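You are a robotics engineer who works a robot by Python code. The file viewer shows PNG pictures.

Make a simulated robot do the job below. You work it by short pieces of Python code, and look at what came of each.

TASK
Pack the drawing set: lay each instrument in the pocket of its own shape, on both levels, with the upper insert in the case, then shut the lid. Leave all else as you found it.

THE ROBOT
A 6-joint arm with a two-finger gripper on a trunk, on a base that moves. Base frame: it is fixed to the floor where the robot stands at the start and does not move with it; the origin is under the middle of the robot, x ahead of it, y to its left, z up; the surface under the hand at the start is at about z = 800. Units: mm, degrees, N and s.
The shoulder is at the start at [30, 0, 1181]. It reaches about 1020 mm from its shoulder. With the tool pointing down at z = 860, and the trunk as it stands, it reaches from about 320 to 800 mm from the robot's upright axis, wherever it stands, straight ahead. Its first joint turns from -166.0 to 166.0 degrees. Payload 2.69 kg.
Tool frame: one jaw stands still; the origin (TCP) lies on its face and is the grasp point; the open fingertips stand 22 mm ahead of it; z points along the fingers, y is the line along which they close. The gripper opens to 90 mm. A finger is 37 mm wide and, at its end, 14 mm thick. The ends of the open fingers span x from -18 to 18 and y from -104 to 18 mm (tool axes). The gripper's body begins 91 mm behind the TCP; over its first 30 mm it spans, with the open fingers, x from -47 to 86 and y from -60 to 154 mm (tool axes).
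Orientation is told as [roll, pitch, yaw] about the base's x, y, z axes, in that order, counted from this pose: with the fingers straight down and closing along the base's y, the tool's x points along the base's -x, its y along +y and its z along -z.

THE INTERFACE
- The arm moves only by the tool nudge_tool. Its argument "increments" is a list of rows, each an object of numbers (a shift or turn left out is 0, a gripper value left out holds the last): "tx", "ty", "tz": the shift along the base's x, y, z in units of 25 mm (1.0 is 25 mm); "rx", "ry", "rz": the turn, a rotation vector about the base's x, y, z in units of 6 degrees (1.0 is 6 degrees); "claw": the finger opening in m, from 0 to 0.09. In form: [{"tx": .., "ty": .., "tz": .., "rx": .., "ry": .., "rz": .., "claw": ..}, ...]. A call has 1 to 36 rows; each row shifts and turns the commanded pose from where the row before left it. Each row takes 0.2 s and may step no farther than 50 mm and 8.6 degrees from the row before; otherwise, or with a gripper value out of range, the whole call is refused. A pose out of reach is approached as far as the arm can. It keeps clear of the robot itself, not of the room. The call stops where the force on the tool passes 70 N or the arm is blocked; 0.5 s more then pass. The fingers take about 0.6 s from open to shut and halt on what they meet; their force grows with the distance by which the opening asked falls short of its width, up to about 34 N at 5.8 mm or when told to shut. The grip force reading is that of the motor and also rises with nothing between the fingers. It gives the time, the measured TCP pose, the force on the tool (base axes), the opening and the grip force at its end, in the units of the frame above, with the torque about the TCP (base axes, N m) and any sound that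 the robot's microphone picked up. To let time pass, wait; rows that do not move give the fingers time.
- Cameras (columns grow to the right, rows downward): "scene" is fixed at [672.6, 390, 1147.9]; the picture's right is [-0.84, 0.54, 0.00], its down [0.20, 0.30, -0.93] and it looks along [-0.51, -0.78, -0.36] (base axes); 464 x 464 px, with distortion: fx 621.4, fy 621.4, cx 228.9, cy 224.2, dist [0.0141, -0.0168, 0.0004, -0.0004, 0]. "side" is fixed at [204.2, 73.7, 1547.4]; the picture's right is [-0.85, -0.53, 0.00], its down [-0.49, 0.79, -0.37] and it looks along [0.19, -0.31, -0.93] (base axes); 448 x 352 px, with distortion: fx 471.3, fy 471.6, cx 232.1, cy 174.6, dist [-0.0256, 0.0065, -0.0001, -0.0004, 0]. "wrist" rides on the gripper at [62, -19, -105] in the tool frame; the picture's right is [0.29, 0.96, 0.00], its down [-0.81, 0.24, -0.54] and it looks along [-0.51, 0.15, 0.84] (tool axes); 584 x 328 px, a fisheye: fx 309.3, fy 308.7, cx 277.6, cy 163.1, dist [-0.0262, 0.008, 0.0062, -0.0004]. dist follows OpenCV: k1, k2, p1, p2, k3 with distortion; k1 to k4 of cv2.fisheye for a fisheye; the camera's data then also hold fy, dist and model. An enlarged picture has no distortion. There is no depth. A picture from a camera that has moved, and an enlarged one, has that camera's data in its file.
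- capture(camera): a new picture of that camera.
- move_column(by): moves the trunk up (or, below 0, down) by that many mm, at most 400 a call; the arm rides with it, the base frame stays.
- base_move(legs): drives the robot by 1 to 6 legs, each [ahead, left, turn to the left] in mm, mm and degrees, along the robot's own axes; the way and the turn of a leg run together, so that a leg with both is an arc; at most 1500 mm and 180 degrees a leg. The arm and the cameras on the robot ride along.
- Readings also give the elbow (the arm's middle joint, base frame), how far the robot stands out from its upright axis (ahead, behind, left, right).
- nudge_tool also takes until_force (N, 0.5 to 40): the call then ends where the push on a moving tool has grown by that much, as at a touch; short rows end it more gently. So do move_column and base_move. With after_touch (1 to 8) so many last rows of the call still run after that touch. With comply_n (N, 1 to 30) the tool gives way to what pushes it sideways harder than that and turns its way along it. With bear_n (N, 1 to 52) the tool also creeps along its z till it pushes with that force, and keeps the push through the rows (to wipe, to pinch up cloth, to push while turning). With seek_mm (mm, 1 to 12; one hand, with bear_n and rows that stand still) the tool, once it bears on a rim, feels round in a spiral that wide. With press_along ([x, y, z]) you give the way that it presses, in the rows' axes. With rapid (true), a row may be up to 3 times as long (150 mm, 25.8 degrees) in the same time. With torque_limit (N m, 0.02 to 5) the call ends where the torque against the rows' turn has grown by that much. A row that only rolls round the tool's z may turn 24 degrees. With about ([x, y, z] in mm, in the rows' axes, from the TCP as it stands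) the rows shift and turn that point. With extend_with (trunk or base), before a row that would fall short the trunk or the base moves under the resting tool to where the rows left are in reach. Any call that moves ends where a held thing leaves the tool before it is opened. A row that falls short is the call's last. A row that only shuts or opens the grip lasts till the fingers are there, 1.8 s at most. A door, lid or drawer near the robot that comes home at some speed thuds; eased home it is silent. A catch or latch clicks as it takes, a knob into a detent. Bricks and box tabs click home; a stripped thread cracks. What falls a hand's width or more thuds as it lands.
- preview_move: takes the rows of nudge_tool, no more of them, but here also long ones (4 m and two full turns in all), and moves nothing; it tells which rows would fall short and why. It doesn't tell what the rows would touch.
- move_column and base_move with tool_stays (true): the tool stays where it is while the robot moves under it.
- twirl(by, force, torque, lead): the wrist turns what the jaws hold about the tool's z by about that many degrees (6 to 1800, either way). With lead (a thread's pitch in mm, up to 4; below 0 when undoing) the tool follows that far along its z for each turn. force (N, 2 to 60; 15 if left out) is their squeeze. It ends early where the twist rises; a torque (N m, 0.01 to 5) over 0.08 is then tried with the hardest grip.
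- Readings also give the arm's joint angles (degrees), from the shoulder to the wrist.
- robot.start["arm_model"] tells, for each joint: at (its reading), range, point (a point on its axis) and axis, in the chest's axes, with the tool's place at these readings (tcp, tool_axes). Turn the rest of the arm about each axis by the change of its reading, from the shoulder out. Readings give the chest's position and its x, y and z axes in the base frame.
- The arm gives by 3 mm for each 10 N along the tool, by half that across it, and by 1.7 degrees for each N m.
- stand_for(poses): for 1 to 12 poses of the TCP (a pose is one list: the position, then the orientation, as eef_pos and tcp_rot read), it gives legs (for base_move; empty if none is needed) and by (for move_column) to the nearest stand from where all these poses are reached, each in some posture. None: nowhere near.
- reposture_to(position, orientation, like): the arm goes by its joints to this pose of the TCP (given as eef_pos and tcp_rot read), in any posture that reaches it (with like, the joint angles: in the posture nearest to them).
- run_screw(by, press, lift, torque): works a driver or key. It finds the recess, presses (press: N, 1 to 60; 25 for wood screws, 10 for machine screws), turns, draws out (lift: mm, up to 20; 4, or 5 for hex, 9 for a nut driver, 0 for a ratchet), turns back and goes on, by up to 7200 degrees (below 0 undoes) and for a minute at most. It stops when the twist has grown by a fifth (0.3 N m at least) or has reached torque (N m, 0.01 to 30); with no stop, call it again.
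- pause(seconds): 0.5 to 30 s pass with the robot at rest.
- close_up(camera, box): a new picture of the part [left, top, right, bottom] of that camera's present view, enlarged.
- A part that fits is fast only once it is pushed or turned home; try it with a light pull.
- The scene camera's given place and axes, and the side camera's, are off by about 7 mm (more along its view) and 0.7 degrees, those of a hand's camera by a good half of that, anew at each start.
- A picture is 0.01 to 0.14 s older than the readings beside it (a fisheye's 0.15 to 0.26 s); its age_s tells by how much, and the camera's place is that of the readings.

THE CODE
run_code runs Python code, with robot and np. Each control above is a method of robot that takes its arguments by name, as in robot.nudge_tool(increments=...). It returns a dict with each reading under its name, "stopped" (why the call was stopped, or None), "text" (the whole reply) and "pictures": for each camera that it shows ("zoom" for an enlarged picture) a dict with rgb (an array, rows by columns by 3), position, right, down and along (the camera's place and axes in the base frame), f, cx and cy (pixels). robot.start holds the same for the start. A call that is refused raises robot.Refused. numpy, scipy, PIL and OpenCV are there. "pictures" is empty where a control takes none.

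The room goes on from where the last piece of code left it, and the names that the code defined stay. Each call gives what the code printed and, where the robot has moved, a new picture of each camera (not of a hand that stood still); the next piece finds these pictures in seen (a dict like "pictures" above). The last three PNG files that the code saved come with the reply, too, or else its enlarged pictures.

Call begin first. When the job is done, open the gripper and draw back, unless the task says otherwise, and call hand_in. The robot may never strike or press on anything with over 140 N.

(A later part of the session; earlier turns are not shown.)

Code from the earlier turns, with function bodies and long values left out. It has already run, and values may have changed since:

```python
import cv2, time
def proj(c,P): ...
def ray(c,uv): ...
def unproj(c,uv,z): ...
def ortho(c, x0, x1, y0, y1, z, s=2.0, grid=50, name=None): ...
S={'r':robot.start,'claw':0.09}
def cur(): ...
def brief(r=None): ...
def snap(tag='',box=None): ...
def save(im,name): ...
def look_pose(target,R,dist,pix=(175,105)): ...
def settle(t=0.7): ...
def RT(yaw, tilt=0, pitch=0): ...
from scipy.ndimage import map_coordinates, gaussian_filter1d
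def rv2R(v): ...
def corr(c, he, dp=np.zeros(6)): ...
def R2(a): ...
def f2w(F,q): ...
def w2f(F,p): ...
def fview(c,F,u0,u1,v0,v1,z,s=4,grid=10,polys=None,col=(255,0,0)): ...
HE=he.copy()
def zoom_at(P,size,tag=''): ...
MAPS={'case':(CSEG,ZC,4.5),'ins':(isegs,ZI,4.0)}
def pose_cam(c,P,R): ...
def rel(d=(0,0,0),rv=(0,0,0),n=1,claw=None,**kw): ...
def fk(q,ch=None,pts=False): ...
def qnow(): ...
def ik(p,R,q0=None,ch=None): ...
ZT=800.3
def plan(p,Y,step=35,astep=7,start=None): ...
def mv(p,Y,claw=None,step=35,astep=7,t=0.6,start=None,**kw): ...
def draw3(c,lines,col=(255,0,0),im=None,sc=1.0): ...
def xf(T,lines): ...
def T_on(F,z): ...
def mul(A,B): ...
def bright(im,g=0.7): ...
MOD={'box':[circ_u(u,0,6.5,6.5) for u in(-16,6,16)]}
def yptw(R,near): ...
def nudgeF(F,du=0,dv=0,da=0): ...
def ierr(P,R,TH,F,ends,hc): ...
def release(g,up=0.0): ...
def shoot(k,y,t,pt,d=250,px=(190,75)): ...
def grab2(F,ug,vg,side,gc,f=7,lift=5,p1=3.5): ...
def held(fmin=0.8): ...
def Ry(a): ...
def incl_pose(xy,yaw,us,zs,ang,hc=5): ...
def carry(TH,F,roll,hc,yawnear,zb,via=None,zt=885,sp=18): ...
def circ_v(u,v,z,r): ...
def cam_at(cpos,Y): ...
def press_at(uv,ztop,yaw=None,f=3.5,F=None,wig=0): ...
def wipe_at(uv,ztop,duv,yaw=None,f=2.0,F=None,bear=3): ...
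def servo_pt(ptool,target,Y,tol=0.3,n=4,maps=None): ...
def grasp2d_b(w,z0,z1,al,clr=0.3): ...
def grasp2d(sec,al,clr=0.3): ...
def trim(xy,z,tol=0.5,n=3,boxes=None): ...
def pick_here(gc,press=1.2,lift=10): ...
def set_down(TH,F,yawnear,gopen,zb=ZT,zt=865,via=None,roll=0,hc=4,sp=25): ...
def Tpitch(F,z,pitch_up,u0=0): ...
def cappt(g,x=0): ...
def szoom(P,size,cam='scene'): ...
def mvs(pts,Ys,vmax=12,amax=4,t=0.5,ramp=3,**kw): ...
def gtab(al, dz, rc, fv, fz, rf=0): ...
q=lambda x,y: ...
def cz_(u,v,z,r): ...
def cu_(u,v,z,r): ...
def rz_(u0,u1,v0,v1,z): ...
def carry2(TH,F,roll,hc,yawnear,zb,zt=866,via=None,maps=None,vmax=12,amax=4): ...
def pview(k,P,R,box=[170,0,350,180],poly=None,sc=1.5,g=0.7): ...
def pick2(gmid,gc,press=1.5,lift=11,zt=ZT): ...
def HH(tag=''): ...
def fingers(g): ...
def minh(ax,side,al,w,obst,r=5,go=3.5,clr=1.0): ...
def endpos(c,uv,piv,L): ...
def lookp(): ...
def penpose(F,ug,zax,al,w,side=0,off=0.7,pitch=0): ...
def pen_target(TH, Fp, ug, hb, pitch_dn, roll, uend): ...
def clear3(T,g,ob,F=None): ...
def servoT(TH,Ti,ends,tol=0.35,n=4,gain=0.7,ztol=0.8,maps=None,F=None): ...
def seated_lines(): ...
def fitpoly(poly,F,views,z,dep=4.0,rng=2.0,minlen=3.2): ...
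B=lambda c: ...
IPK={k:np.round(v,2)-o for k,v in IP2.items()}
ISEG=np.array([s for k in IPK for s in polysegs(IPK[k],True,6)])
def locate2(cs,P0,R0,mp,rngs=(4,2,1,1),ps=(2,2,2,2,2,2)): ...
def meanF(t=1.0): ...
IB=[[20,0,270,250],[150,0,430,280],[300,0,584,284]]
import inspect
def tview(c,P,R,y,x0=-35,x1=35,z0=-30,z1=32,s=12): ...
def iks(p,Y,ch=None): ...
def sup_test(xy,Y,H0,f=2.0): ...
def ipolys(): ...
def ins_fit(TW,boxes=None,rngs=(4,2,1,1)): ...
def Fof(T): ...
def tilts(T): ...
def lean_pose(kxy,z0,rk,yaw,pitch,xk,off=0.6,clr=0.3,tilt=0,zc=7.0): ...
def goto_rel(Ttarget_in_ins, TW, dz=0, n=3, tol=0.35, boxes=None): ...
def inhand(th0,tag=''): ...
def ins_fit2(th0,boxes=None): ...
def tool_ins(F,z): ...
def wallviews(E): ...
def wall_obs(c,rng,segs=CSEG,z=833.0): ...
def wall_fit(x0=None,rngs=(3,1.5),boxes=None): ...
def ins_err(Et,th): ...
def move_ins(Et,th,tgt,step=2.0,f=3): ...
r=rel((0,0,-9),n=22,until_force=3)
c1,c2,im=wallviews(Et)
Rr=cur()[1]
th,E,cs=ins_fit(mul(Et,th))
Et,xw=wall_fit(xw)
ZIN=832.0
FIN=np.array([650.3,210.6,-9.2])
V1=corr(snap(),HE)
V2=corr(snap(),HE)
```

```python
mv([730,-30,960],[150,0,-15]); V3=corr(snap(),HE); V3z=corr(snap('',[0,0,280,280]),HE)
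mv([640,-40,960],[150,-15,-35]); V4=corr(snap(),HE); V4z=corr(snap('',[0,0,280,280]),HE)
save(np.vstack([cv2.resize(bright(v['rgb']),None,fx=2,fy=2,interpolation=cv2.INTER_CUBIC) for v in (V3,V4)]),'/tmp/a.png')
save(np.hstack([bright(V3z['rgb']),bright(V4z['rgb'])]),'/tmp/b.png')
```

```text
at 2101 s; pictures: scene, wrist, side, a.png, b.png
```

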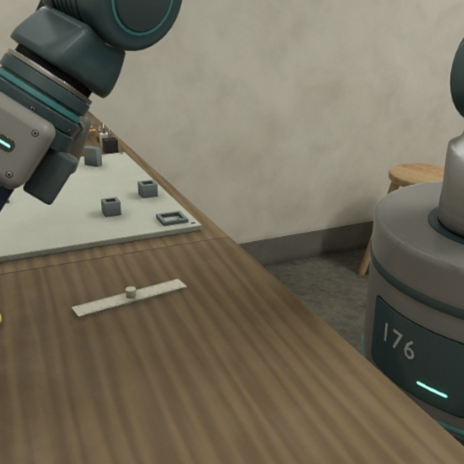

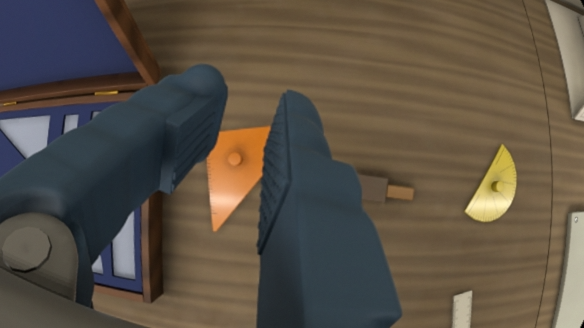

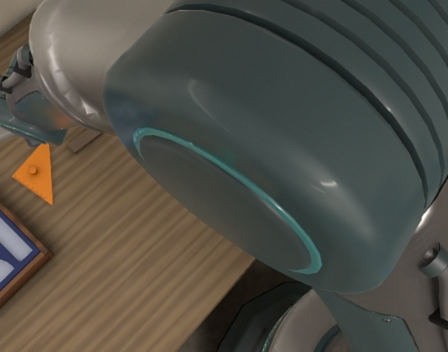

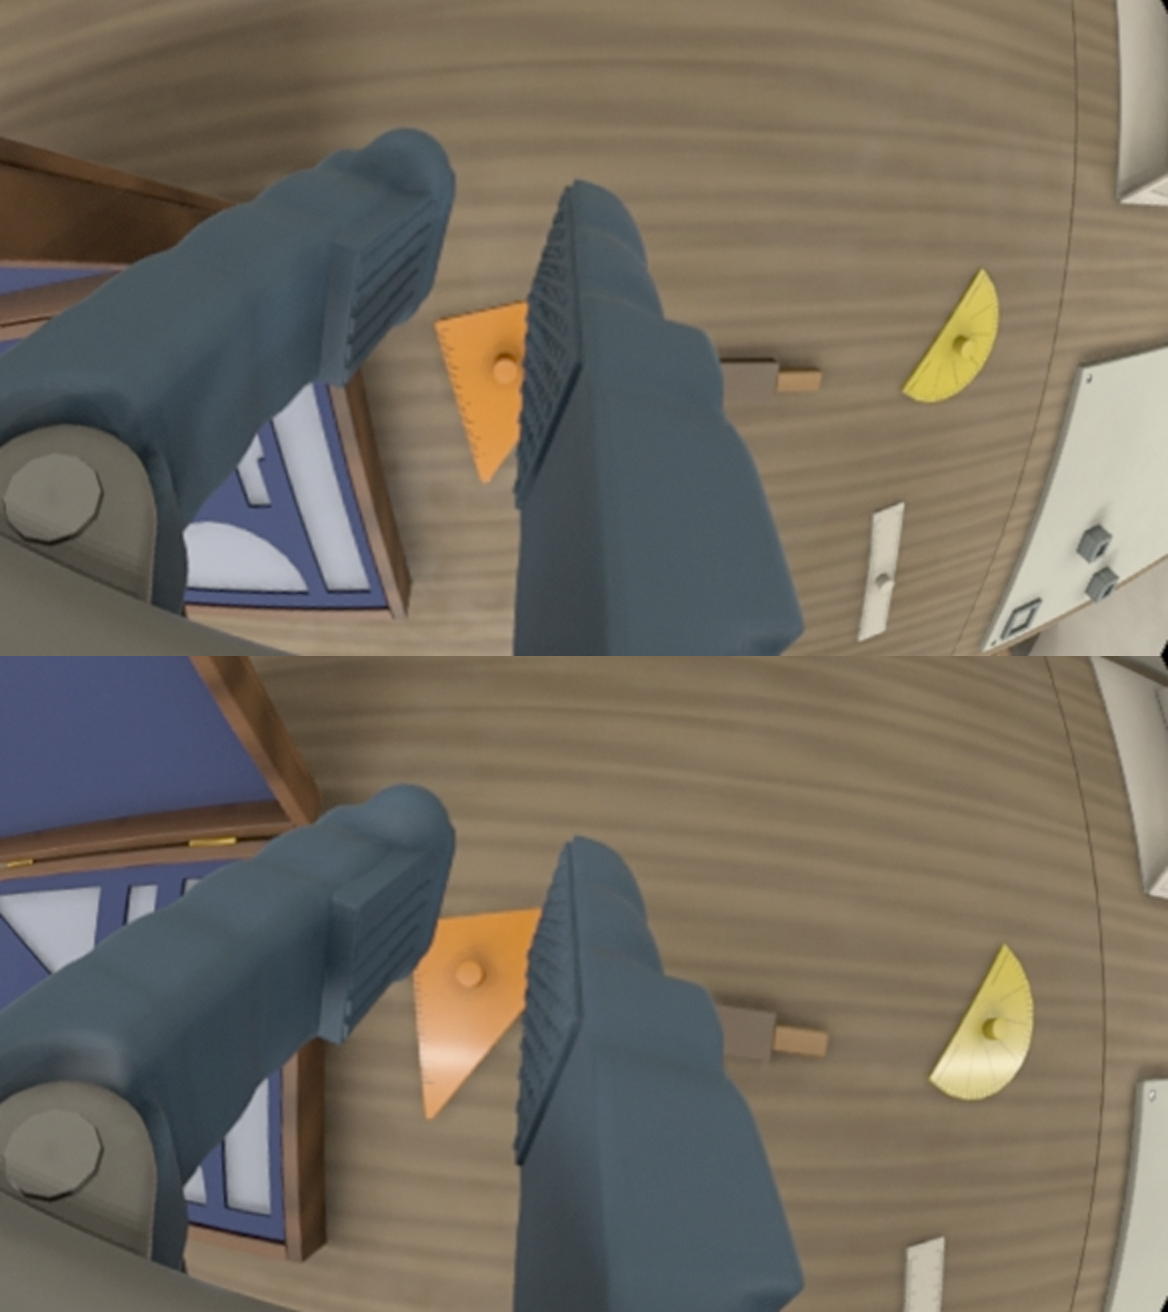

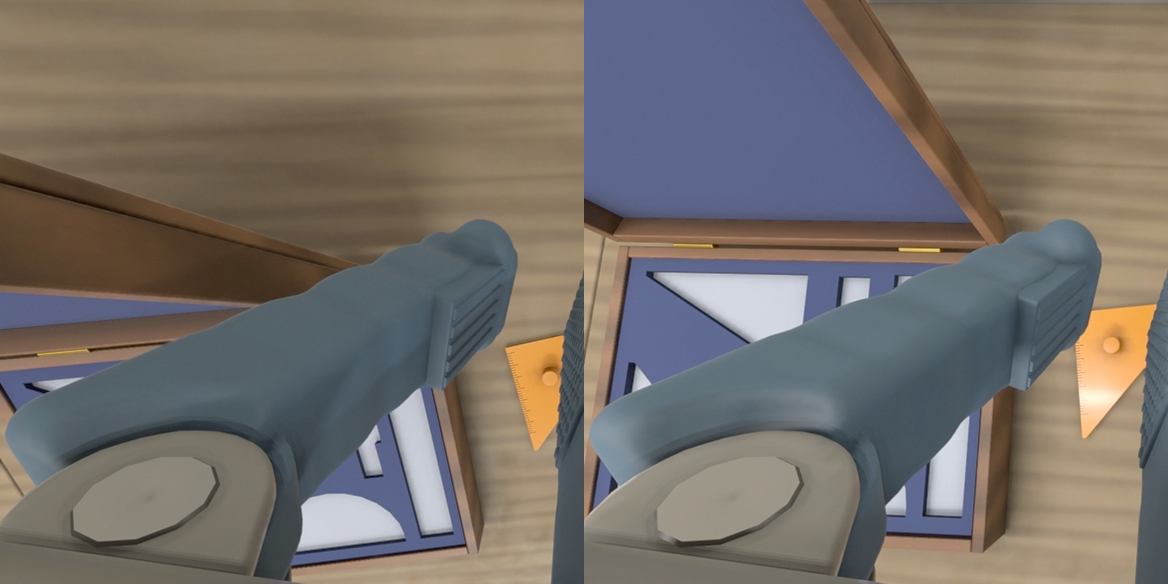

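```python
def sideview(c,v,u0=60,u1=200,z0=800,z1=1040,s=3.5,F=None):
    F=FIN if F is None else F
    U=u0+(np.arange(int((u1-u0)*s))+.5)/s; Z=z1-(np.arange(int((z1-z0)*s))+.5)/s
    UU,ZZ=np.meshgrid(U,Z); W=np.concatenate([f2w(F,np.stack([UU,np.full_like(UU,v)],-1)),ZZ[...,None]],-1)
    uv=proj(c,W).astype(np.float32); im=bright(cv2.remap(c['rgb'],uv[...,0],uv[...,1],cv2.INTER_CUBIC),0.6).copy()
    for u in range(int(np.ceil(u0/20)*20),u1,20):
        cv2.putText(im,str(u),(int((u-u0)*s)-8,12),0,0.4,(255,255,0))
        for z in range(int(np.ceil(z0/20)*20),z1,20): cv2.circle(im,(int((u-u0)*s),int((z1-z)*s)),2,(255,0,0),-1)
    for z in range(int(np.ceil(z0/20)*20),z1,20): cv2.putText(im,str(z),(2,int((z1-z)*s)+4),0,0.4,(255,255,0))
    return im
save(np.hstack([sideview(V3,-138.5),sideview(V4,-138.5)]),'/tmp/a.png')
print(w2f(FIN,V3['position']),V3['position'][2],w2f(FIN,V4['position']),V4['position'][2])
```

```text
[ 147.8142203  -218.02597745] 1080.0920377943487 [  12.68333265 -256.12472807] 1081.2050882380886
at 2101 s; pictures: a.png
```

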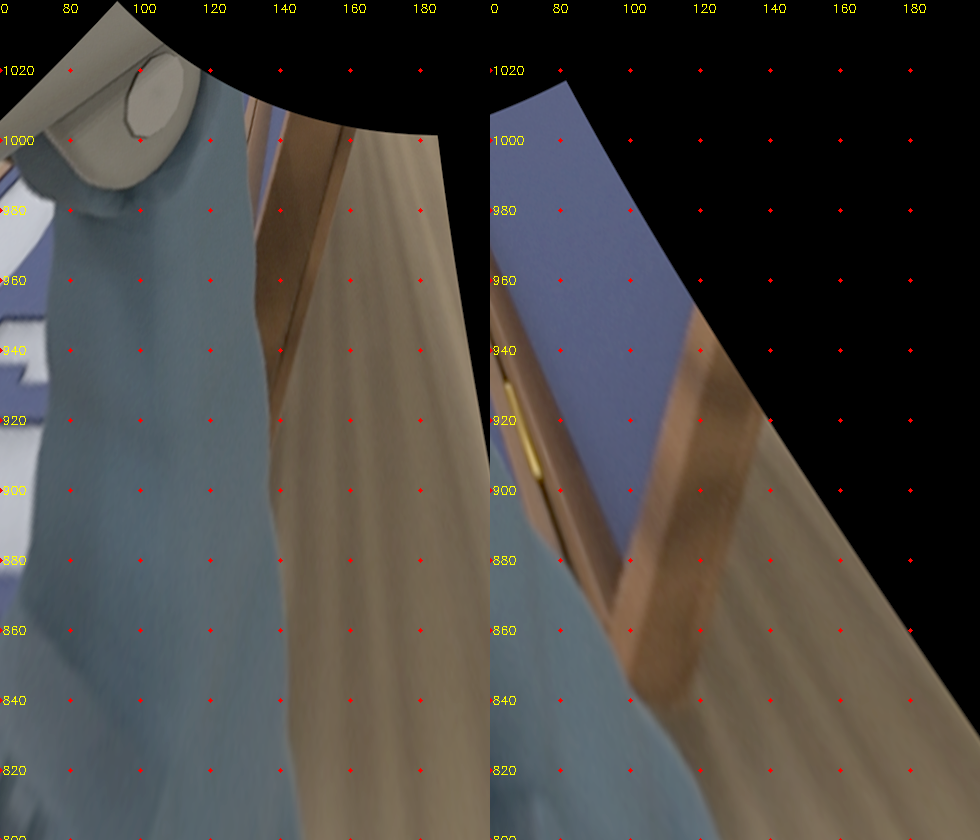

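```python
def two_views(xy,yaw,size=150):
    out=[]
    for Y,dist,pix in [((yaw,0,-12),210,(400,110)),((yaw,0,-62),200,(400,80))]:
        R=RT(*Y); p=look_pose([*xy,ZT],R,dist,pix); print(np.round(p),end=' ')
        assert p[2]>862
        mv([*p[:2],max(p[2],900)],Y); 
        if p[2]<900: mv(p,Y)
        out.append(corr(zoom_at([*xy,ZT+3],size),HE)); out.append(corr(zoom_at([*xy,ZT+8],60),HE))
    return out
mv([560,-60,950],[100,0,-20])
VO=two_views([648,-10],90)
def o4(V,xy,h=75,s=4): return bright(np.hstack([ortho(V[i],xy[0]-h,xy[0]+h,xy[1]-h,xy[1]+h,ZT+3,s=s,grid=0) for i in (0,2)]))
save(o4(VO,[648,-10]),'/tmp/a.png'); save(np.hstack([bright(VO[1]['rgb']),bright(VO[3]['rgb'])]),'/tmp/b.png')
```

```text
Traceback (most recent call last):
  File "code228", line 10, in <module>
    mv([560,-60,950],[100,0,-20])
    ~~^^^^^^^^^^^^^^^^^^^^^^^^^^^
  File "code29", line 45, in mv
    if np.abs(np.diff(Q,axis=0)).max()>28: raise RuntimeError('NOT MOVED: wrist swings fast '+str(np.round(Q[:,3:5]).tolist()))
                                           ^^^^^^^^^^^^^^^^^^^^^^^^^^^^^^^^^^^^^^^^^^^^^^^^^^^^^^^^^^^^^^^^^^^^^^^^^^^^^^^^^^^^
RuntimeError: NOT MOVED: wrist swings fast [[-19.0, 2.0], [-48.0, 8.0], [-49.0, 15.0], [-46.0, 21.0], [-42.0, 28.0], [-39.0, 33.0], [-35.0, 38.0], [-31.0, 43.0], [-27.0, 47.0]]
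at 2101 s; pictures: none, as the robot has not moved
```

```python
mv([600,-50,955],[130,-8,-25],step=10,astep=2.5,t=0); mv([560,-60,950],[100,0,-20])
VO=two_views([648,-10],90)
def o4(V,xy,h=75,s=4): return bright(np.hstack([ortho(V[i],xy[0]-h,xy[0]+h,xy[1]-h,xy[1]+h,ZT+3,s=s,grid=0) for i in (0,2)]))
save(o4(VO,[648,-10]),'/tmp/a.png'); save(np.hstack([bright(VO[1]['rgb']),bright(VO[3]['rgb'])]),'/tmp/b.png')
```

```text
[728.  22. 870.] [717.  71. 803.] Traceback (most recent call last):
  File "code229", line 2, in <module>
    VO=two_views([648,-10],90)
  File "code228", line 5, in two_views
    assert p[2]>862
           ^^^^^^^^
AssertionError
at 2109 s; pictures: scene, wrist, side, 3516_zoom.png, 3517_zoom.png
```

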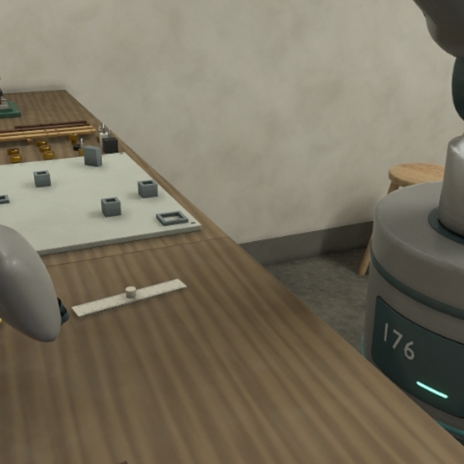

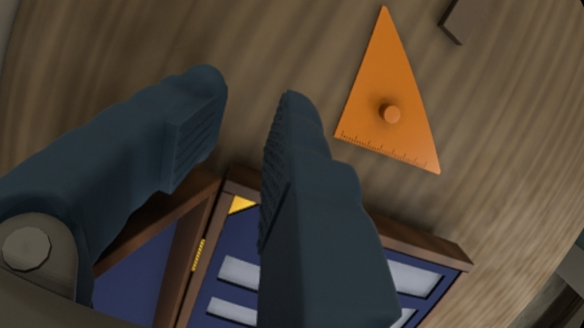

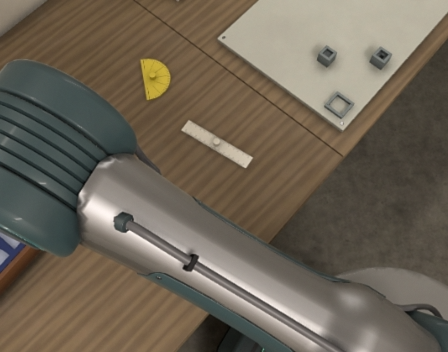

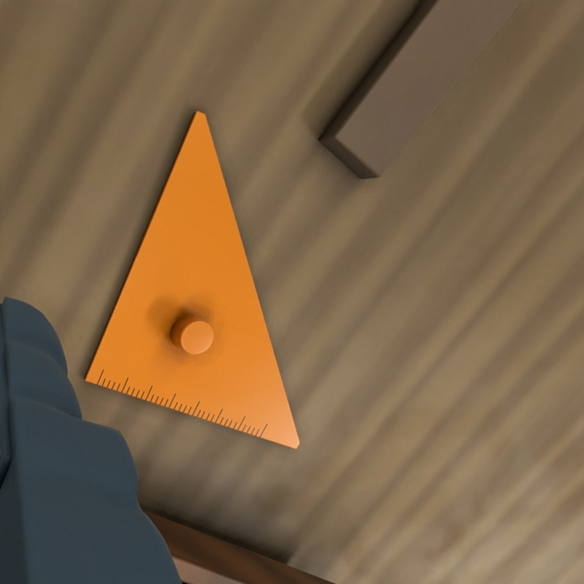

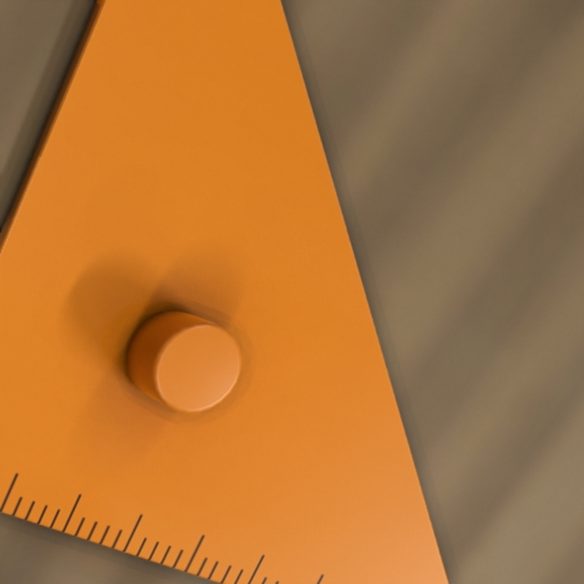

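```python
print(meanF()); brief()
VO=[corr(zoom_at([648,-10,ZT+3],150),HE),corr(zoom_at([648,-10,ZT+8],60),HE)]
c=corr(snap(),HE)
a=fview(c,FIN,-110,130,-160,-40,ZIN,s=3.5,grid=0,polys=[np.array(p) for p in ipolys()])
save(np.hstack([bright(a),sideview(c,-138.5)]),'/tmp/a.png'); print(w2f(FIN,c['position']),c['position'][2])
```

```text
('[-2.98, 1.07, 3.5]', [0.04, -0.51, 0.15])
t 2110.2 pos [730.0, 20.6, 871.1] rot [-0.2, 12.2, 90.3] F [-4.1, 1.4, 3.9] T [0.04, -0.51, 0.15] gap 21.6 gf 0.0 stop None
[ 128.92629996 -205.15208079] 989.7416138203303
at 2110 s; pictures: scene, wrist, side, a.png
```

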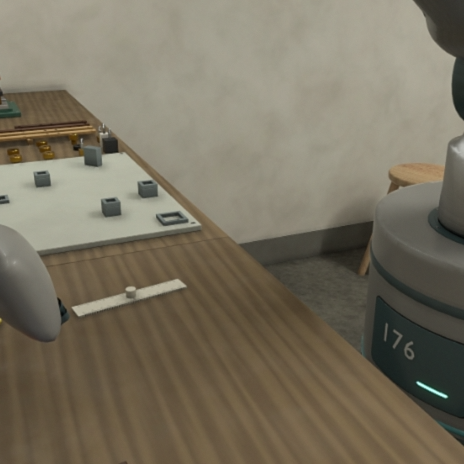

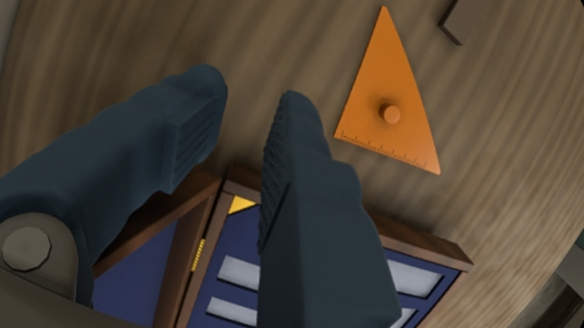

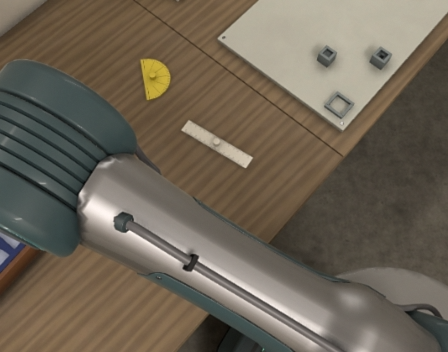

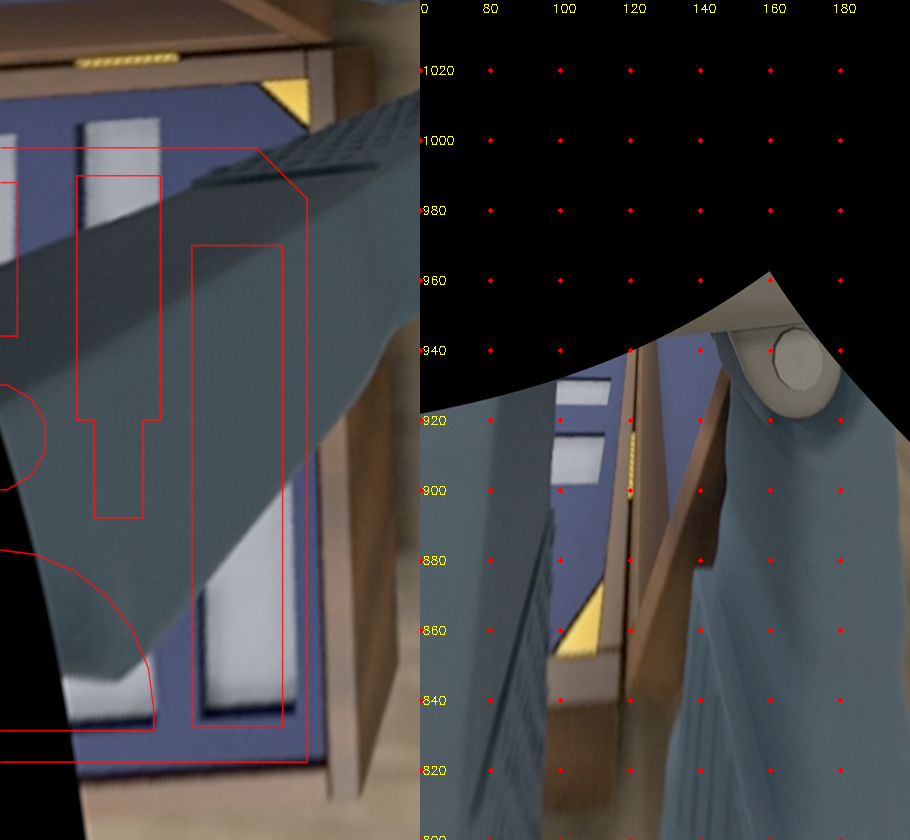

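```python
r=rel((-24,0,0),n=30); print(r['text'][:300]); brief(); print(meanF())
r=rel((-40,-20,0),n=12); brief(); print(meanF())
c=corr(snap(),HE)
a=fview(c,FIN,-110,130,-160,-40,ZIN,s=3.5,grid=0,polys=[np.array(p) for p in ipolys()])
save(bright(a),'/tmp/a.png')
```

```text
t: 2116.5
eef_pos: [703.1, 22.2, 869.9]
tcp_rot: [0.7, 12.5, 90.3]
ft_force: [0.7, -1.0, -1.1]
torque: [0.03, 0.0, -0.04]
finger_gap: 21.6
grasp_force: 0.1
joint angles: [-6.1, 51.1, 0.0, 72.1, -14.3, 59.3, -76.5]
elbow: [368.2, 35.6, 1277.0]
joints allow a turn about the tool's z of: [250.0, -90.0]
t 2116.5 pos [703.1, 22.2, 869.9] rot [0.7, 12.5, 90.3] F [0.7, -1.0, -1.1] T [0.03, 0.0, -0.04] gap 21.6 gf 0.1 stop None
('[0.23, -0.5, 0.01]', [-0.02, -0.01, 0.02])
t 2120.3 pos [664.2, 0.6, 871.5] rot [0.6, 12.4, 90.2] F [0.3, -0.4, -0.3] T [0.02, -0.02, -0.01] gap 21.6 gf 0.1 stop None
('[0.13, 0.02, 0.05]', [-0.02, -0.01, -0.04])
at 2121 s; pictures: scene, wrist, side, a.png
```

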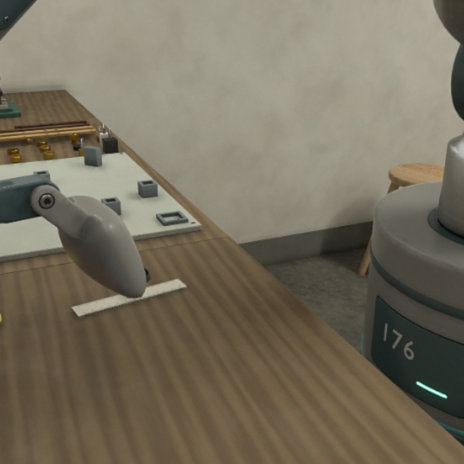

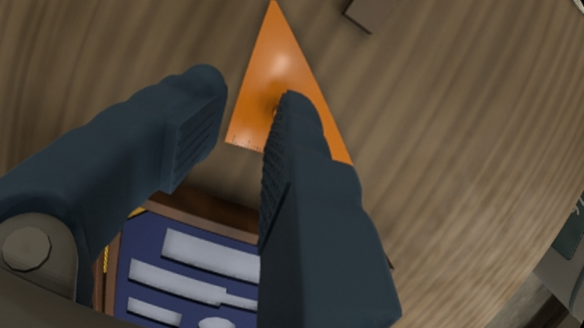

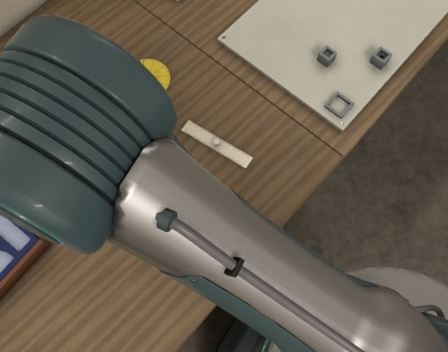

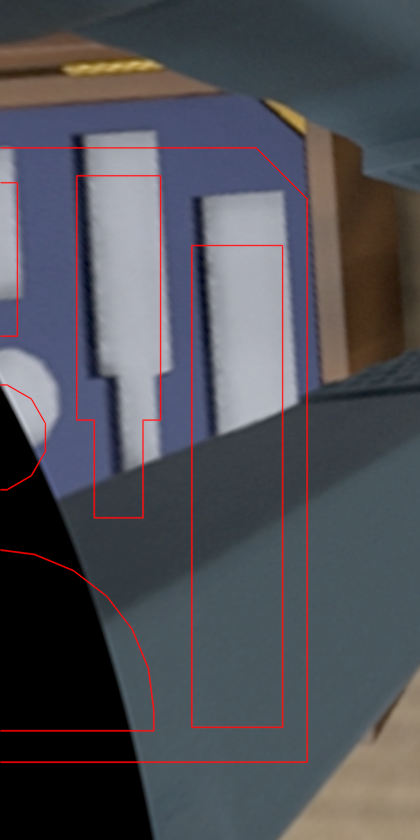

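```python
def boxpts(x,y,z,n=(3,3,3)): return np.array([[a,b,c] for a in np.linspace(*x,n[0]) for b in np.linspace(*y,n[1]) for c in np.linspace(*z,n[2])])
HB=np.vstack([boxpts((-47,47),(-60,55),(-135,-91),(5,6,3)),boxpts((40,86),(-42,4),(-130,-88)),boxpts((-38,38),(55,154),(-175,-91),(4,5,4))])
def hand_pts(g):
    return np.vstack([boxpts((-18,18),(0,24),(-91,-10),(2,2,5)),boxpts((-16,16),(0,14),(5,21),(2,2,2)),boxpts((-18,18),(-max(65,g+32),-g-5),(-91,-20),(2,3,4)),boxpts((-18,18),(-g-24,-g),(-10,13),(2,2,2))])
LID=dict(ang=105.0)
def dbox(Q,lo,hi):
    d=np.maximum(np.maximum(np.array(lo)-Q,Q-np.array(hi)),0); return np.linalg.norm(d,axis=-1)
def to_case(W): return np.c_[w2f(FIN,W),W[:,2]]
def d_lid(W):
    Q=to_case(W)-[97.5,-1.3,833.5]; a=np.radians(LID['ang'])
    s=-np.cos(a)*Q[:,0]+np.sin(a)*Q[:,2]; t=np.sin(a)*Q[:,0]+np.cos(a)*Q[:,2]
    return dbox(np.c_[s,Q[:,1],t],[0,-138,0],[198,138,21])
def clearance(p,R,q,g=None):
    g=S['r']['finger_gap'] if g is None else g
    B=HB@R.T+p; Fp=hand_pts(g)@R.T+p; wc=p-168*R[:,2]; el=elbow_of(q); A=wc+(el-wc)*np.linspace(0,1,9)[:,None]; rad=np.r_[66,np.full(8,50)]
    lid=min(d_lid(B).min(),d_lid(Fp).min(),(d_lid(A)-rad).min())
    cb=lambda W: dbox(to_case(W),[-98,-139,790],[98,137,833])
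    kn=lambda W: dbox(to_case(W),[-21,-9,830],[-3,9,848])
    return dict(lid=lid,case=min(cb(B).min(),(cb(A)-rad+20).min()),knob=min(kn(B).min(),(kn(A)-rad+20).min()),table=min(B[:,2].min(),wc[2]-45)-ZT)
```

```text
at 2121 s; pictures: none, as the robot has not moved
```

```python
FIN_old=FIN.copy(); FIN=nudgeF(FIN,7.6,-4.2,3.7)
def elbow_of(q): return fk(q,pts=True)[2][2]
LIM=dict(lid=14,case=4,knob=2.5,table=14)
def path_check(Q,lim=None):
    lim=dict(LIM,**(lim or S.get('lim',{}))); Q=np.array(Q); Qf=[Q[0]]
    for a,b in zip(Q[:-1],Q[1:]): Qf+=[(a+b)/2,b]
    C=[clearance(*fk(q),q) for q in Qf]
    for k in lim:
        v=np.array([c[k] for c in C])
        if v.min()<min(lim[k],v[0]-0.5): raise RuntimeError(f'NOT MOVED: too near {k}: {np.round(v).tolist()}')
_plan=plan
def plan(p,Y,step=35,astep=7,start=None):
    rows,Q=_plan(p,Y,step,astep,start); path_check(Q); return rows,Q
src=inspect.getsource(mvs).replace("    if np.abs(np.diff(Q,axis=0)).max()>25","    path_check(Q)\n    if np.abs(np.diff(Q,axis=0)).max()>25"); MVS_SRC=src; exec(src)
print({k:round(float(v)) for k,v in clearance(*cur(),qnow()).items()},np.round(elbow_of(qnow())))
q,e=ik(np.array([730,20.6,871]),RT(90,0,-12)); print('the pose that touched:',{k:round(float(v)) for k,v in clearance(*fk(q),q).items()})
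mv([620,40,930],[90,0,-15]); mv([640,200,925],[92,0,-30])
th,E,cs=ins_fit(T_on(FIN,ZIN),boxes=IB); TW=mul(E,th); print(Fof(TW),TW[0][2],tilts(TW))
c=pose_cam(snap(),*E); save(draw3(dict(c,rgb=bright(c['rgb'])),xf(TW,MOD['ins']),sc=2),'/tmp/a.png')
```

```text
{'lid': 41, 'case': 116, 'knob': 166, 'table': 149} [ 349.   29. 1307.]
the pose that touched: {'lid': -3, 'case': 117, 'knob': 153, 'table': 150}
loc2 [-0.2  -0.16  0.14 -0.   -0.06 -0.1 ] sd [0.14 0.2  0.14 0.08 0.08 0.04] n 742 res 0.1
[656.96003291 205.3677346   -5.3950746 ] 831.8610937096958 [ 0.01 -0.06]
at 2125 s; pictures: scene, wrist, side, a.png
```

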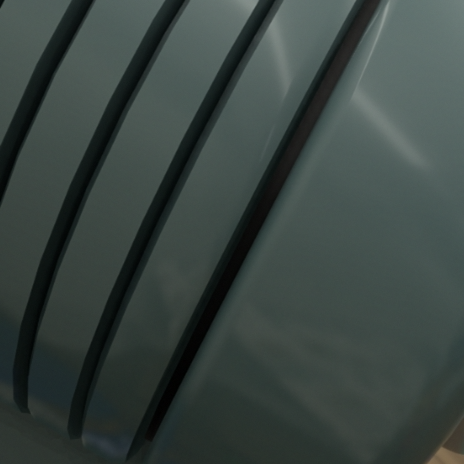

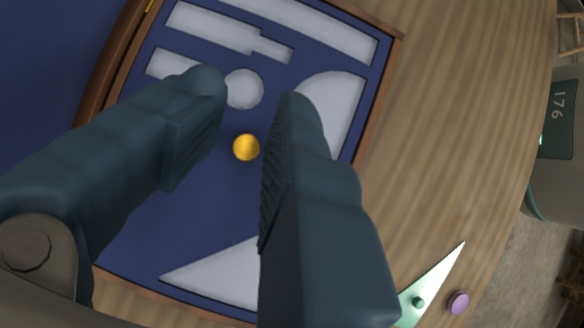

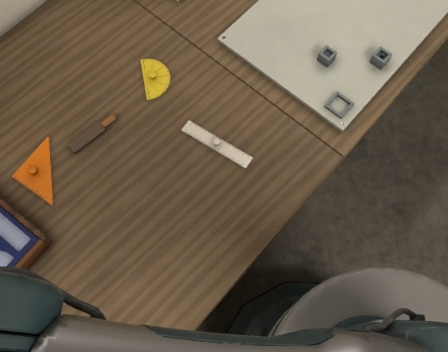

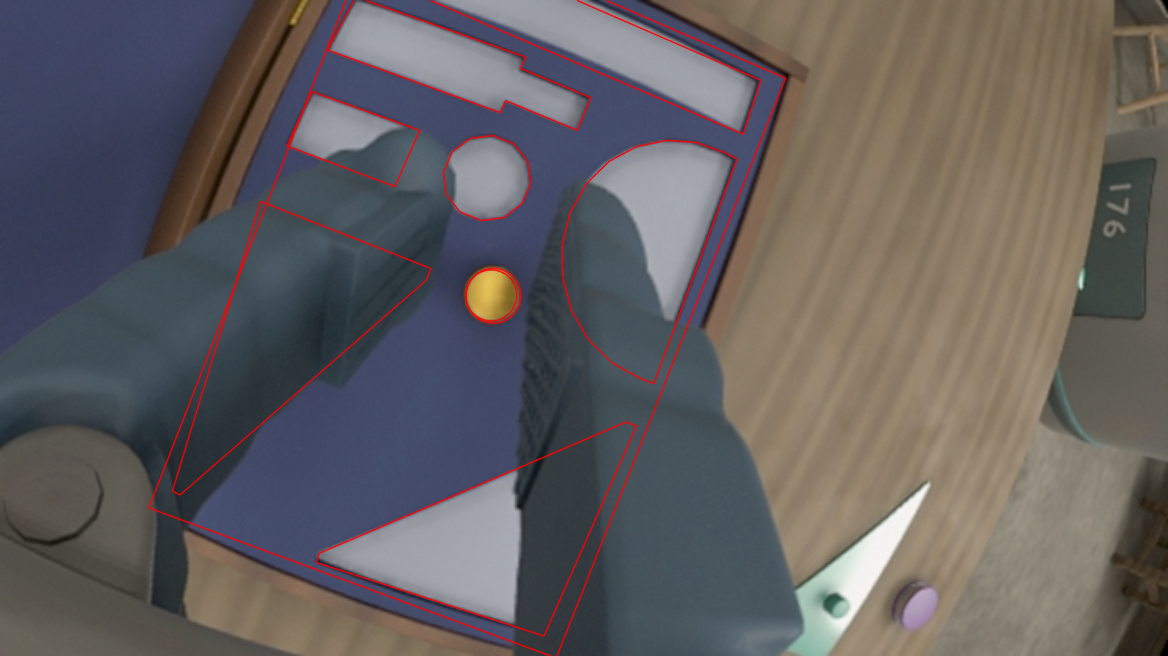

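```python
FIN=np.array([657.0,205.4,-5.4]); ZIN=831.9; TIN=T_on(FIN,ZIN); MAPS['ins']=(f2w(FIN,ISEG),ZIN,4.0)
_clear=clearance
def clearance(p,R,q,g=None):
    d=_clear(p,R,q,g); wc=p-168*R[:,2]; el=elbow_of(q); A=wc+(el-wc)*np.linspace(0,1,9)[:,None]
    d['cam']=min((np.linalg.norm(A-[672.6,390,1147.9],axis=1)-np.r_[66,np.full(8,50)]).min(),np.linalg.norm(HB@R.T+p-[672.6,390,1147.9],axis=1).min()); return d
LIM['cam']=45
def ccw(p):
    p=np.array(p,float); b=np.roll(p,-1,0); return p if np.sum(p[:,0]*b[:,1]-p[:,1]*b[:,0])>0 else p[::-1]
def inset(p,d):
    p=ccw(p); n=len(p); e=np.roll(p,-1,0)-p; e/=np.linalg.norm(e,axis=1)[:,None]; N=np.c_[-e[:,1],e[:,0]]; d=np.broadcast_to(d,n)
    return np.array([np.linalg.solve(np.array([N[k-1],N[k]]),[N[k-1]@p[k]+d[k-1],N[k]@p[k]+d[k]]) for k in range(n)])
ITM={k:dict(poly=inset(IPK[k],1.0),t=3.0) for k in ['otri','gtri','prot','ruler']}
ITM['otri']['ok']=lambda a: a[0]>1.2*a[1] and a[0]>1.5*a[2] and a[0]>90 and (a[0]>1.33*a[1] or a[0]>205)
ITM['gtri']['ok']=lambda a: a[1]>1.12*a[0] and a[1]>1.04*a[2] and a[1]>55
ITM['prot']['ok']=lambda a: a[1]>0.86*a[0] and a[0]>1.45*a[2] and a[0]>100
ITM['ruler']['ok']=lambda a: a[1]>0.9*a[0] and 0.72*a[0]<a[2]<0.97*a[0] and a[0]>110
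def isfinger(b): return b[2]>1.12*b[0] and b[1]>1.08*b[0] and b[1]>0.78*b[2] and b[2]>=0.98*b[1]
def plate_obs(c,T,k,rng):
    it=ITM[k]; poly=it['poly']; rgb=c['rgb'].astype(np.float32); H,W=rgb.shape[:2]; obs=[]
    for j,(p,q) in enumerate(zip(poly,np.roll(poly,-1,0))):
        L=np.linalg.norm(q-p); e=(q-p)/L; n=np.array([e[1],-e[0]])
        ss=np.arange(1.2,L-1.1,1.3) if L>4 else np.array([L/2]); Q=p+ss[:,None]*e; ts=np.arange(-rng-1.2,rng+1.21,0.1)
        PP=Q[:,None,:]+ts[None,:,None]*n; W3=np.concatenate([PP,np.full(PP.shape[:2]+(1,),it['t'])],-1)@T[1].T+T[0]; uv=proj(c,W3)
        ok=(uv[...,0].min(1)>2)&(uv[...,0].max(1)<W-3)&(uv[...,1].min(1)>2)&(uv[...,1].max(1)<H-3)
        if not ok.any(): continue
        col=cv2.remap(rgb,uv[...,0].astype(np.float32),uv[...,1].astype(np.float32),cv2.INTER_CUBIC)
        for i in np.where(ok)[0]:
            mmpx=0.1*len(ts)/np.linalg.norm(uv[i,0]-uv[i,-1]); gl=np.linalg.norm(gaussian_filter1d(col[i],max(1.2,6*mmpx),order=1,axis=0),axis=1)
            m=gl[9:-9].max()
            if m<1.2: continue
            pk=[a for a in range(9,len(gl)-9) if gl[a]>=gl[a-1] and gl[a]>gl[a+1] and gl[a]>0.45*m]
            if not pk: continue
            a=pk[0]
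            if not it['ok'](col[i][max(0,a-10):a-4].mean(0)) or isfinger(col[i][a+4:a+10].mean(0)): continue
            d=(gl[a-1]-gl[a+1])/(2*(gl[a-1]-2*gl[a]+gl[a+1])+1e-9); obs.append((j,*(uv[i,a]+d*(uv[i,a+1]-uv[i,a-1])/2)))
    return np.array(obs).reshape(-1,3)
def plate_res(rays,o,pos,T,k):
    it=ITM[k]; poly=it['poly']; e=np.roll(poly,-1,0)-poly; e/=np.linalg.norm(e,axis=1)[:,None]; N=np.c_[e[:,1],-e[:,0]]
    D=rays@T[1]; O=(pos-T[0])@T[1]; X=O[:2]+D[:,:2]*((it['t']-O[2])/D[:,2])[:,None]; j=o[:,0].astype(int)
    return ((X-poly[j])*N[j]).sum(1)
def plate_fit(k,T0,cs,ps=(5,5,0.2,0.1,0.1,5),rngs=(4,2,1),c0=None,edges=False):
    c0=np.r_[ITM[k].get('kn',ITM[k]['poly'].mean(0)),8.0] if c0 is None else c0; x=np.zeros(6); PS=np.array(ps,float)
    def mk(x): Rr=rv2R(x[3:]); return mul(T0,(c0-Rr@c0+x[:3],Rr))
    for rng in rngs:
        ob=[(c,plate_obs(c,mk(x),k,rng)) for c in cs]; ob=[(ray(c,o[:,1:]),o,c['position']) for c,o in ob if len(o)]
        n=sum(len(o[1]) for o in ob)
        if n<10: raise RuntimeError('few edges')
        res=lambda x: np.concatenate([plate_res(*o,mk(x),k) for o in ob])/0.15
        for i in range(12):
            r=res(x); w=1/np.sqrt(1+(r/max(0.7,15/(1+i*i)))**2)/np.sqrt(max(1,n/80))
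            J=np.stack([(res(x+1e-3*np.eye(6)[j])-r)/1e-3 for j in range(6)],1)*w[:,None]
            Hh=J.T@J+np.diag(1/PS**2); x=x-np.linalg.solve(Hh,J.T@(r*w)+x/PS**2)
    r=res(x)*0.15; js=np.concatenate([o[1][:,0] for o in ob]).astype(int)
    print('plate',np.round(x,2),'sd',np.round(np.sqrt(np.diag(np.linalg.inv(Hh))),2),'n',np.bincount(js).tolist(),'res',round(float(np.median(abs(r))),2))
    if edges: print('   edge offsets',[round(float(np.median(r[js==j])),2) if (js==j).any() else None for j in range(len(ITM[k]['poly']))])
    return mk(x)
def circ(xy,r,z,n=33): a=np.linspace(0,2*np.pi,n); return np.c_[xy[0]+r*np.cos(a),xy[1]+r*np.sin(a),np.full(n,z)]
def mkmod(k):
    it=ITM[k]; p=it['poly']; P=np.vstack([p,p[:1]]); D=np.vstack([np.linspace(a,b,6) for a,b in zip(P[:-1],P[1:])]); MOD[k]=[np.c_[D,np.full(len(D),it['t'])]]
    if 'kn' in it: MOD[k]+=[circ(it['kn'],it['kr'],it['t']),circ(it['kn'],it['kr'],it['t']+it['kh'])]
def from_pts(mp,wp,z=ZT):
    mp=np.array(mp,float); wp=np.array(wp,float)[:,:2]; a=mp-mp.mean(0); b=wp-wp.mean(0)
    an=np.degrees(np.arctan2((a[:,0]*b[:,1]-a[:,1]*b[:,0]).sum(),(a*b).sum())); t=wp.mean(0)-R2(an)@mp.mean(0); print('rms',np.round(np.linalg.norm(mp@R2(an).T+t-wp,axis=1),1)); return T_on([*t,an],z)
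print(np.round(ITM['otri']['poly'],1).tolist())
wp=unproj(VO[0],np.array([[86,380],[200,112],[298,446]],float),ZT+3); print(wp)
TO=from_pts([[-77.8,117.65],[14,116],[-76.2,26]],wp)
TO2=from_pts([[-77.8,117.65],[-76.2,26],[14,116]],wp)
```

```text
[[-77.8, 117.7], [-77.8, 26.0], [-74.7, 26.0], [14.0, 114.7], [14.0, 117.6]]
[[683.16473603  24.85214822 803.3       ]
 [679.28562686 -66.73302027 803.3       ]
 [591.55541409  26.86592845 803.3       ]]
rms [0.4 0.5 0.5]
rms [87.6 43.9 43.8]
at 2125 s; pictures: none, as the robot has not moved
```

```python
def cen(p):
    p=ccw(p); b=np.roll(p,-1,0); cr=p[:,0]*b[:,1]-p[:,1]*b[:,0]; return ((p+b)*cr[:,None]).sum(0)/(3*cr.sum())
for k in ITM: ITM[k].update(kn=cen(ITM[k]['poly']),kr=6.0,kh=10.0); mkmod(k); print(k,np.round(ITM[k]['kn'],1))
TO=plate_fit('otri',TO,VO,edges=True); print(Fof(TO),TO[0][2],tilts(TO))
def ishow(c,k,T,g=0.8,sc=1.0): return draw3(dict(c,rgb=bright(c['rgb'],g)),xf(T,MOD[k]),col=(0,0,255),sc=sc)
mv([620,60,925],[92,0,-30]); mv([600,-40,900],[60,0,-50])
c=corr(zoom_at([653,-2,ZT+8],50),HE); cb=corr(zoom_at([648,-10,ZT+3],150),HE)
TOb=plate_fit('otri',TO,[cb,c],edges=True); print(Fof(TOb))
save(np.hstack([ishow(VO[1],'otri',TO),ishow(c,'otri',TOb)]),'/tmp/a.png'); VO2=[cb,c]
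```

```text
otri [-46.2  86.1]
gtri [55.3 39.3]
prot [-56.5 -38. ]
ruler [  -9.  -107.8]
plate [-0.1   0.2  -0.01  0.02 -0.01 -0.15] sd [0.04 0.06 0.11 0.08 0.09 0.04] n [88, 1, 161, 1, 89] res 0.02
   edge offsets [0.0, 0.22, -0.0, 0.05, 0.0]
[563.45169305 -48.60034796 -91.95680878] 800.2599195265716 [0.01 0.02]
plate [ 0.26 -0.34 -0.66 -0.03 -0.02 -0.04] sd [0.04 0.04 0.12 0.1  0.1  0.06] n [93, 0, 100, 0, 106] res 0.06
   edge offsets [-0.06, None, -0.07, None, -0.04]
[563.0685259  -48.79587756 -91.99451431]
at 2130 s; pictures: scene, wrist, side, a.png
```

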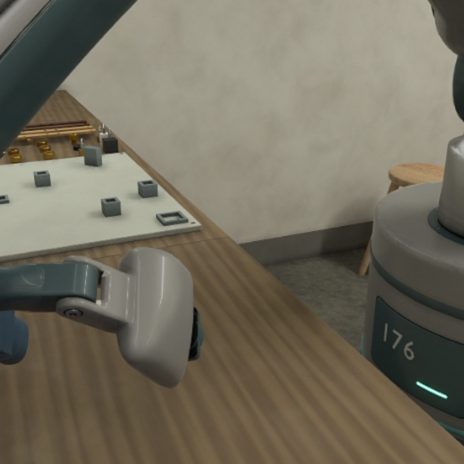

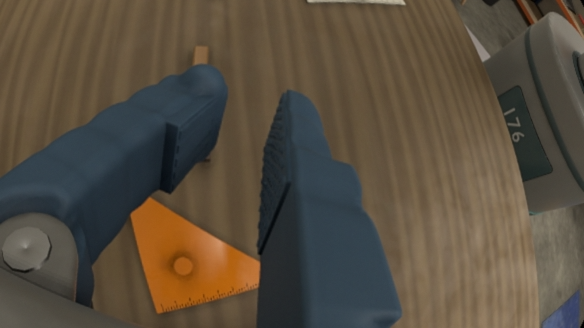

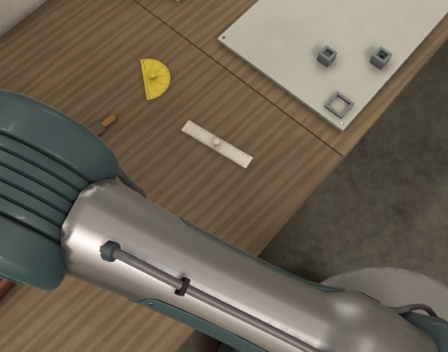

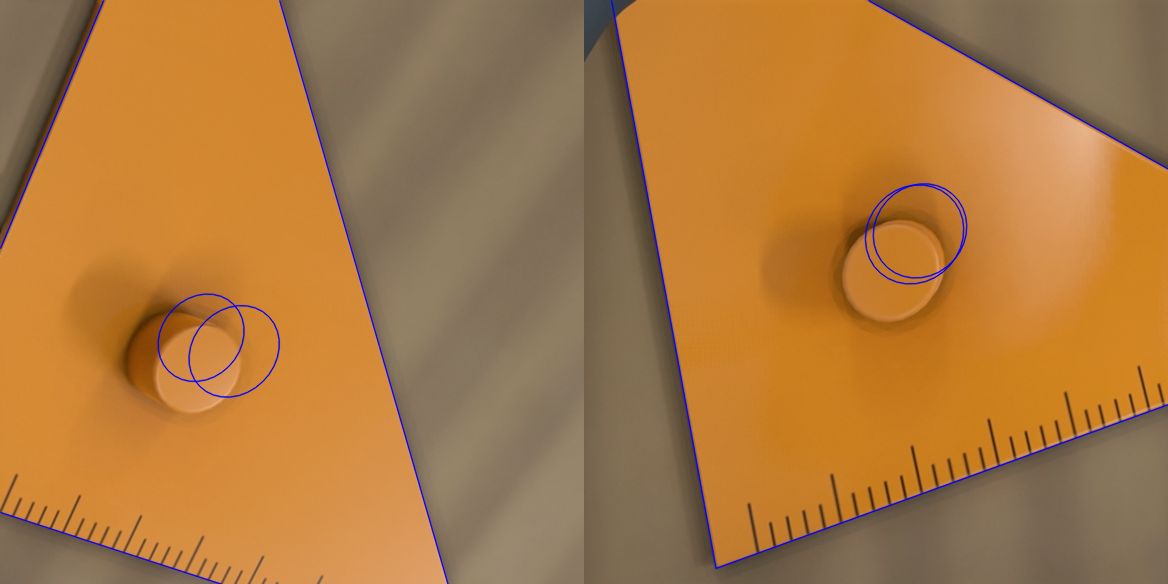

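```python
def tri_item(obs):
    A=np.zeros((3,3)); b=np.zeros(3)
    for c,T,uv in obs:
        d=ray(c,[uv])[0]@T[1]; d/=np.linalg.norm(d); o=(c['position']-T[0])@T[1]; M=np.eye(3)-np.outer(d,d); A+=M; b+=M@o
    return np.linalg.solve(A,b)
X=tri_item([(VO[1],TO,(198,368)),(VO2[1],TOb,(309,271))]); print(X)
ITM['otri'].update(kn=X[:2],kh=X[2]-3); mkmod('otri')
def crop(im,uv,h=90,sc=3): u,v=int(uv[0]),int(uv[1]); return im[int(max(0,v-h)*sc):int((v+h)*sc),int(max(0,u-h)*sc):int((u+h)*sc)]
save(np.hstack([crop(ishow(VO[1],'otri',TO,sc=3),(190,360)),crop(ishow(VO2[1],'otri',TOb,sc=3),(309,271))]),'/tmp/a.png')
```

```text
[-49.77186144  89.54702329  12.82813562]
at 2130 s; pictures: a.png
```

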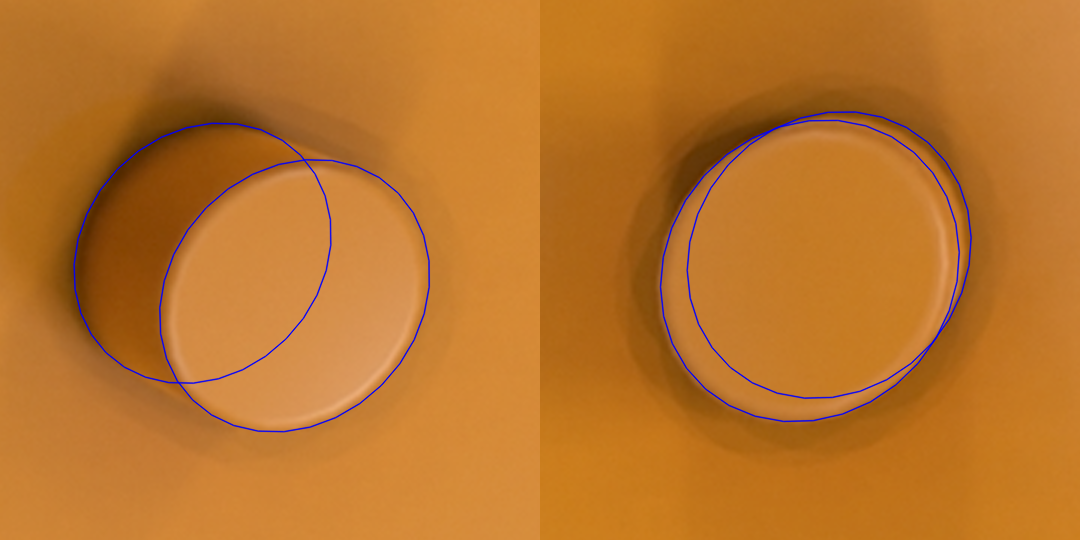

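```python
ITM['otri'].update(kn=np.array([-49.8,89.6]),kh=10.0); mkmod('otri')
def grip_in_item(k,yaw_rel,pitch=-66,xk=-13.7,off=0.8):
    it=ITM[k]; p,R,hc=lean_pose(it['kn'],it['t'],it['kr'],yaw_rel,pitch,xk,off=off,clr=0.4,zc=5.4); return (p,R)
def pose_w(T,G,near): W=mul(T,G); return W[0],yptw(W[1],near)
TO=T_on(Fof(TOb),ZT); GO=grip_in_item('otri',-100+92); p,Y=pose_w(TO,GO,-100); print(p,Y,iks(p,Y))
q,e=ik(p,RT(*Y),iks(p,Y)[0]); print({k:round(float(v)) for k,v in clearance(p,RT(*Y),q).items()})
mv([520,-70,920],[10,0,-30]); mv([600,-60,900],[-70,0,-45],claw=0.019); mv([p[0],p[1]-10,880],Y); mv(p+[0,0,22],Y); brief()
PB=[[90,0,370,280],[190,70,350,230],[100,130,298,328],[280,60,480,260]]
def pfit(k,TW,boxes=None,ps=(3,3,0.5,0.12,0.12,2),rngs=(3,1.5,1),edges=False):
    cs=[snap('',b) for b in (boxes or PB)]; c0=corr(cs[0],HE); E=(c0['P'],c0['R']); cs=[pose_cam(c,*E) for c in cs]
    T=plate_fit(k,TW,cs,ps=ps,rngs=rngs,edges=edges); return T,E,cs
TO,E,cs=pfit('otri',TO,edges=True); print(Fof(TO),TO[0][2])
save(ishow(cs[0],'otri',TO,sc=1.5),'/tmp/a.png')
```

```text
[661.15520491  -2.69518906 826.43209055] [-99.99451431  -0.         -66.        ] [[20, 63, 81, -112, -77, -144], [20, 63, 81, 68, 77, 36]]
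{'lid': 72, 'case': 144, 'knob': 257, 'table': 20, 'cam': 481}
t 2140.0 pos [659.1, -3.3, 849.0] rot [0.0, 65.9, -100.0] F [0.1, 0.2, -0.6] T [-0.02, -0.01, -0.01] gap 19.1 gf 0.2 stop None
plate [-0.08  0.89  0.01  0.    0.    0.  ] sd [0.36 0.18 0.5  0.12 0.12 0.09] n [50, 0, 100] res 0.04
   edge offsets [-0.01, None, -0.01, None, None]
[563.96244935 -48.75135453 -91.98953579] 800.3034773687275
at 2140 s; pictures: scene, wrist, side, a.png
```

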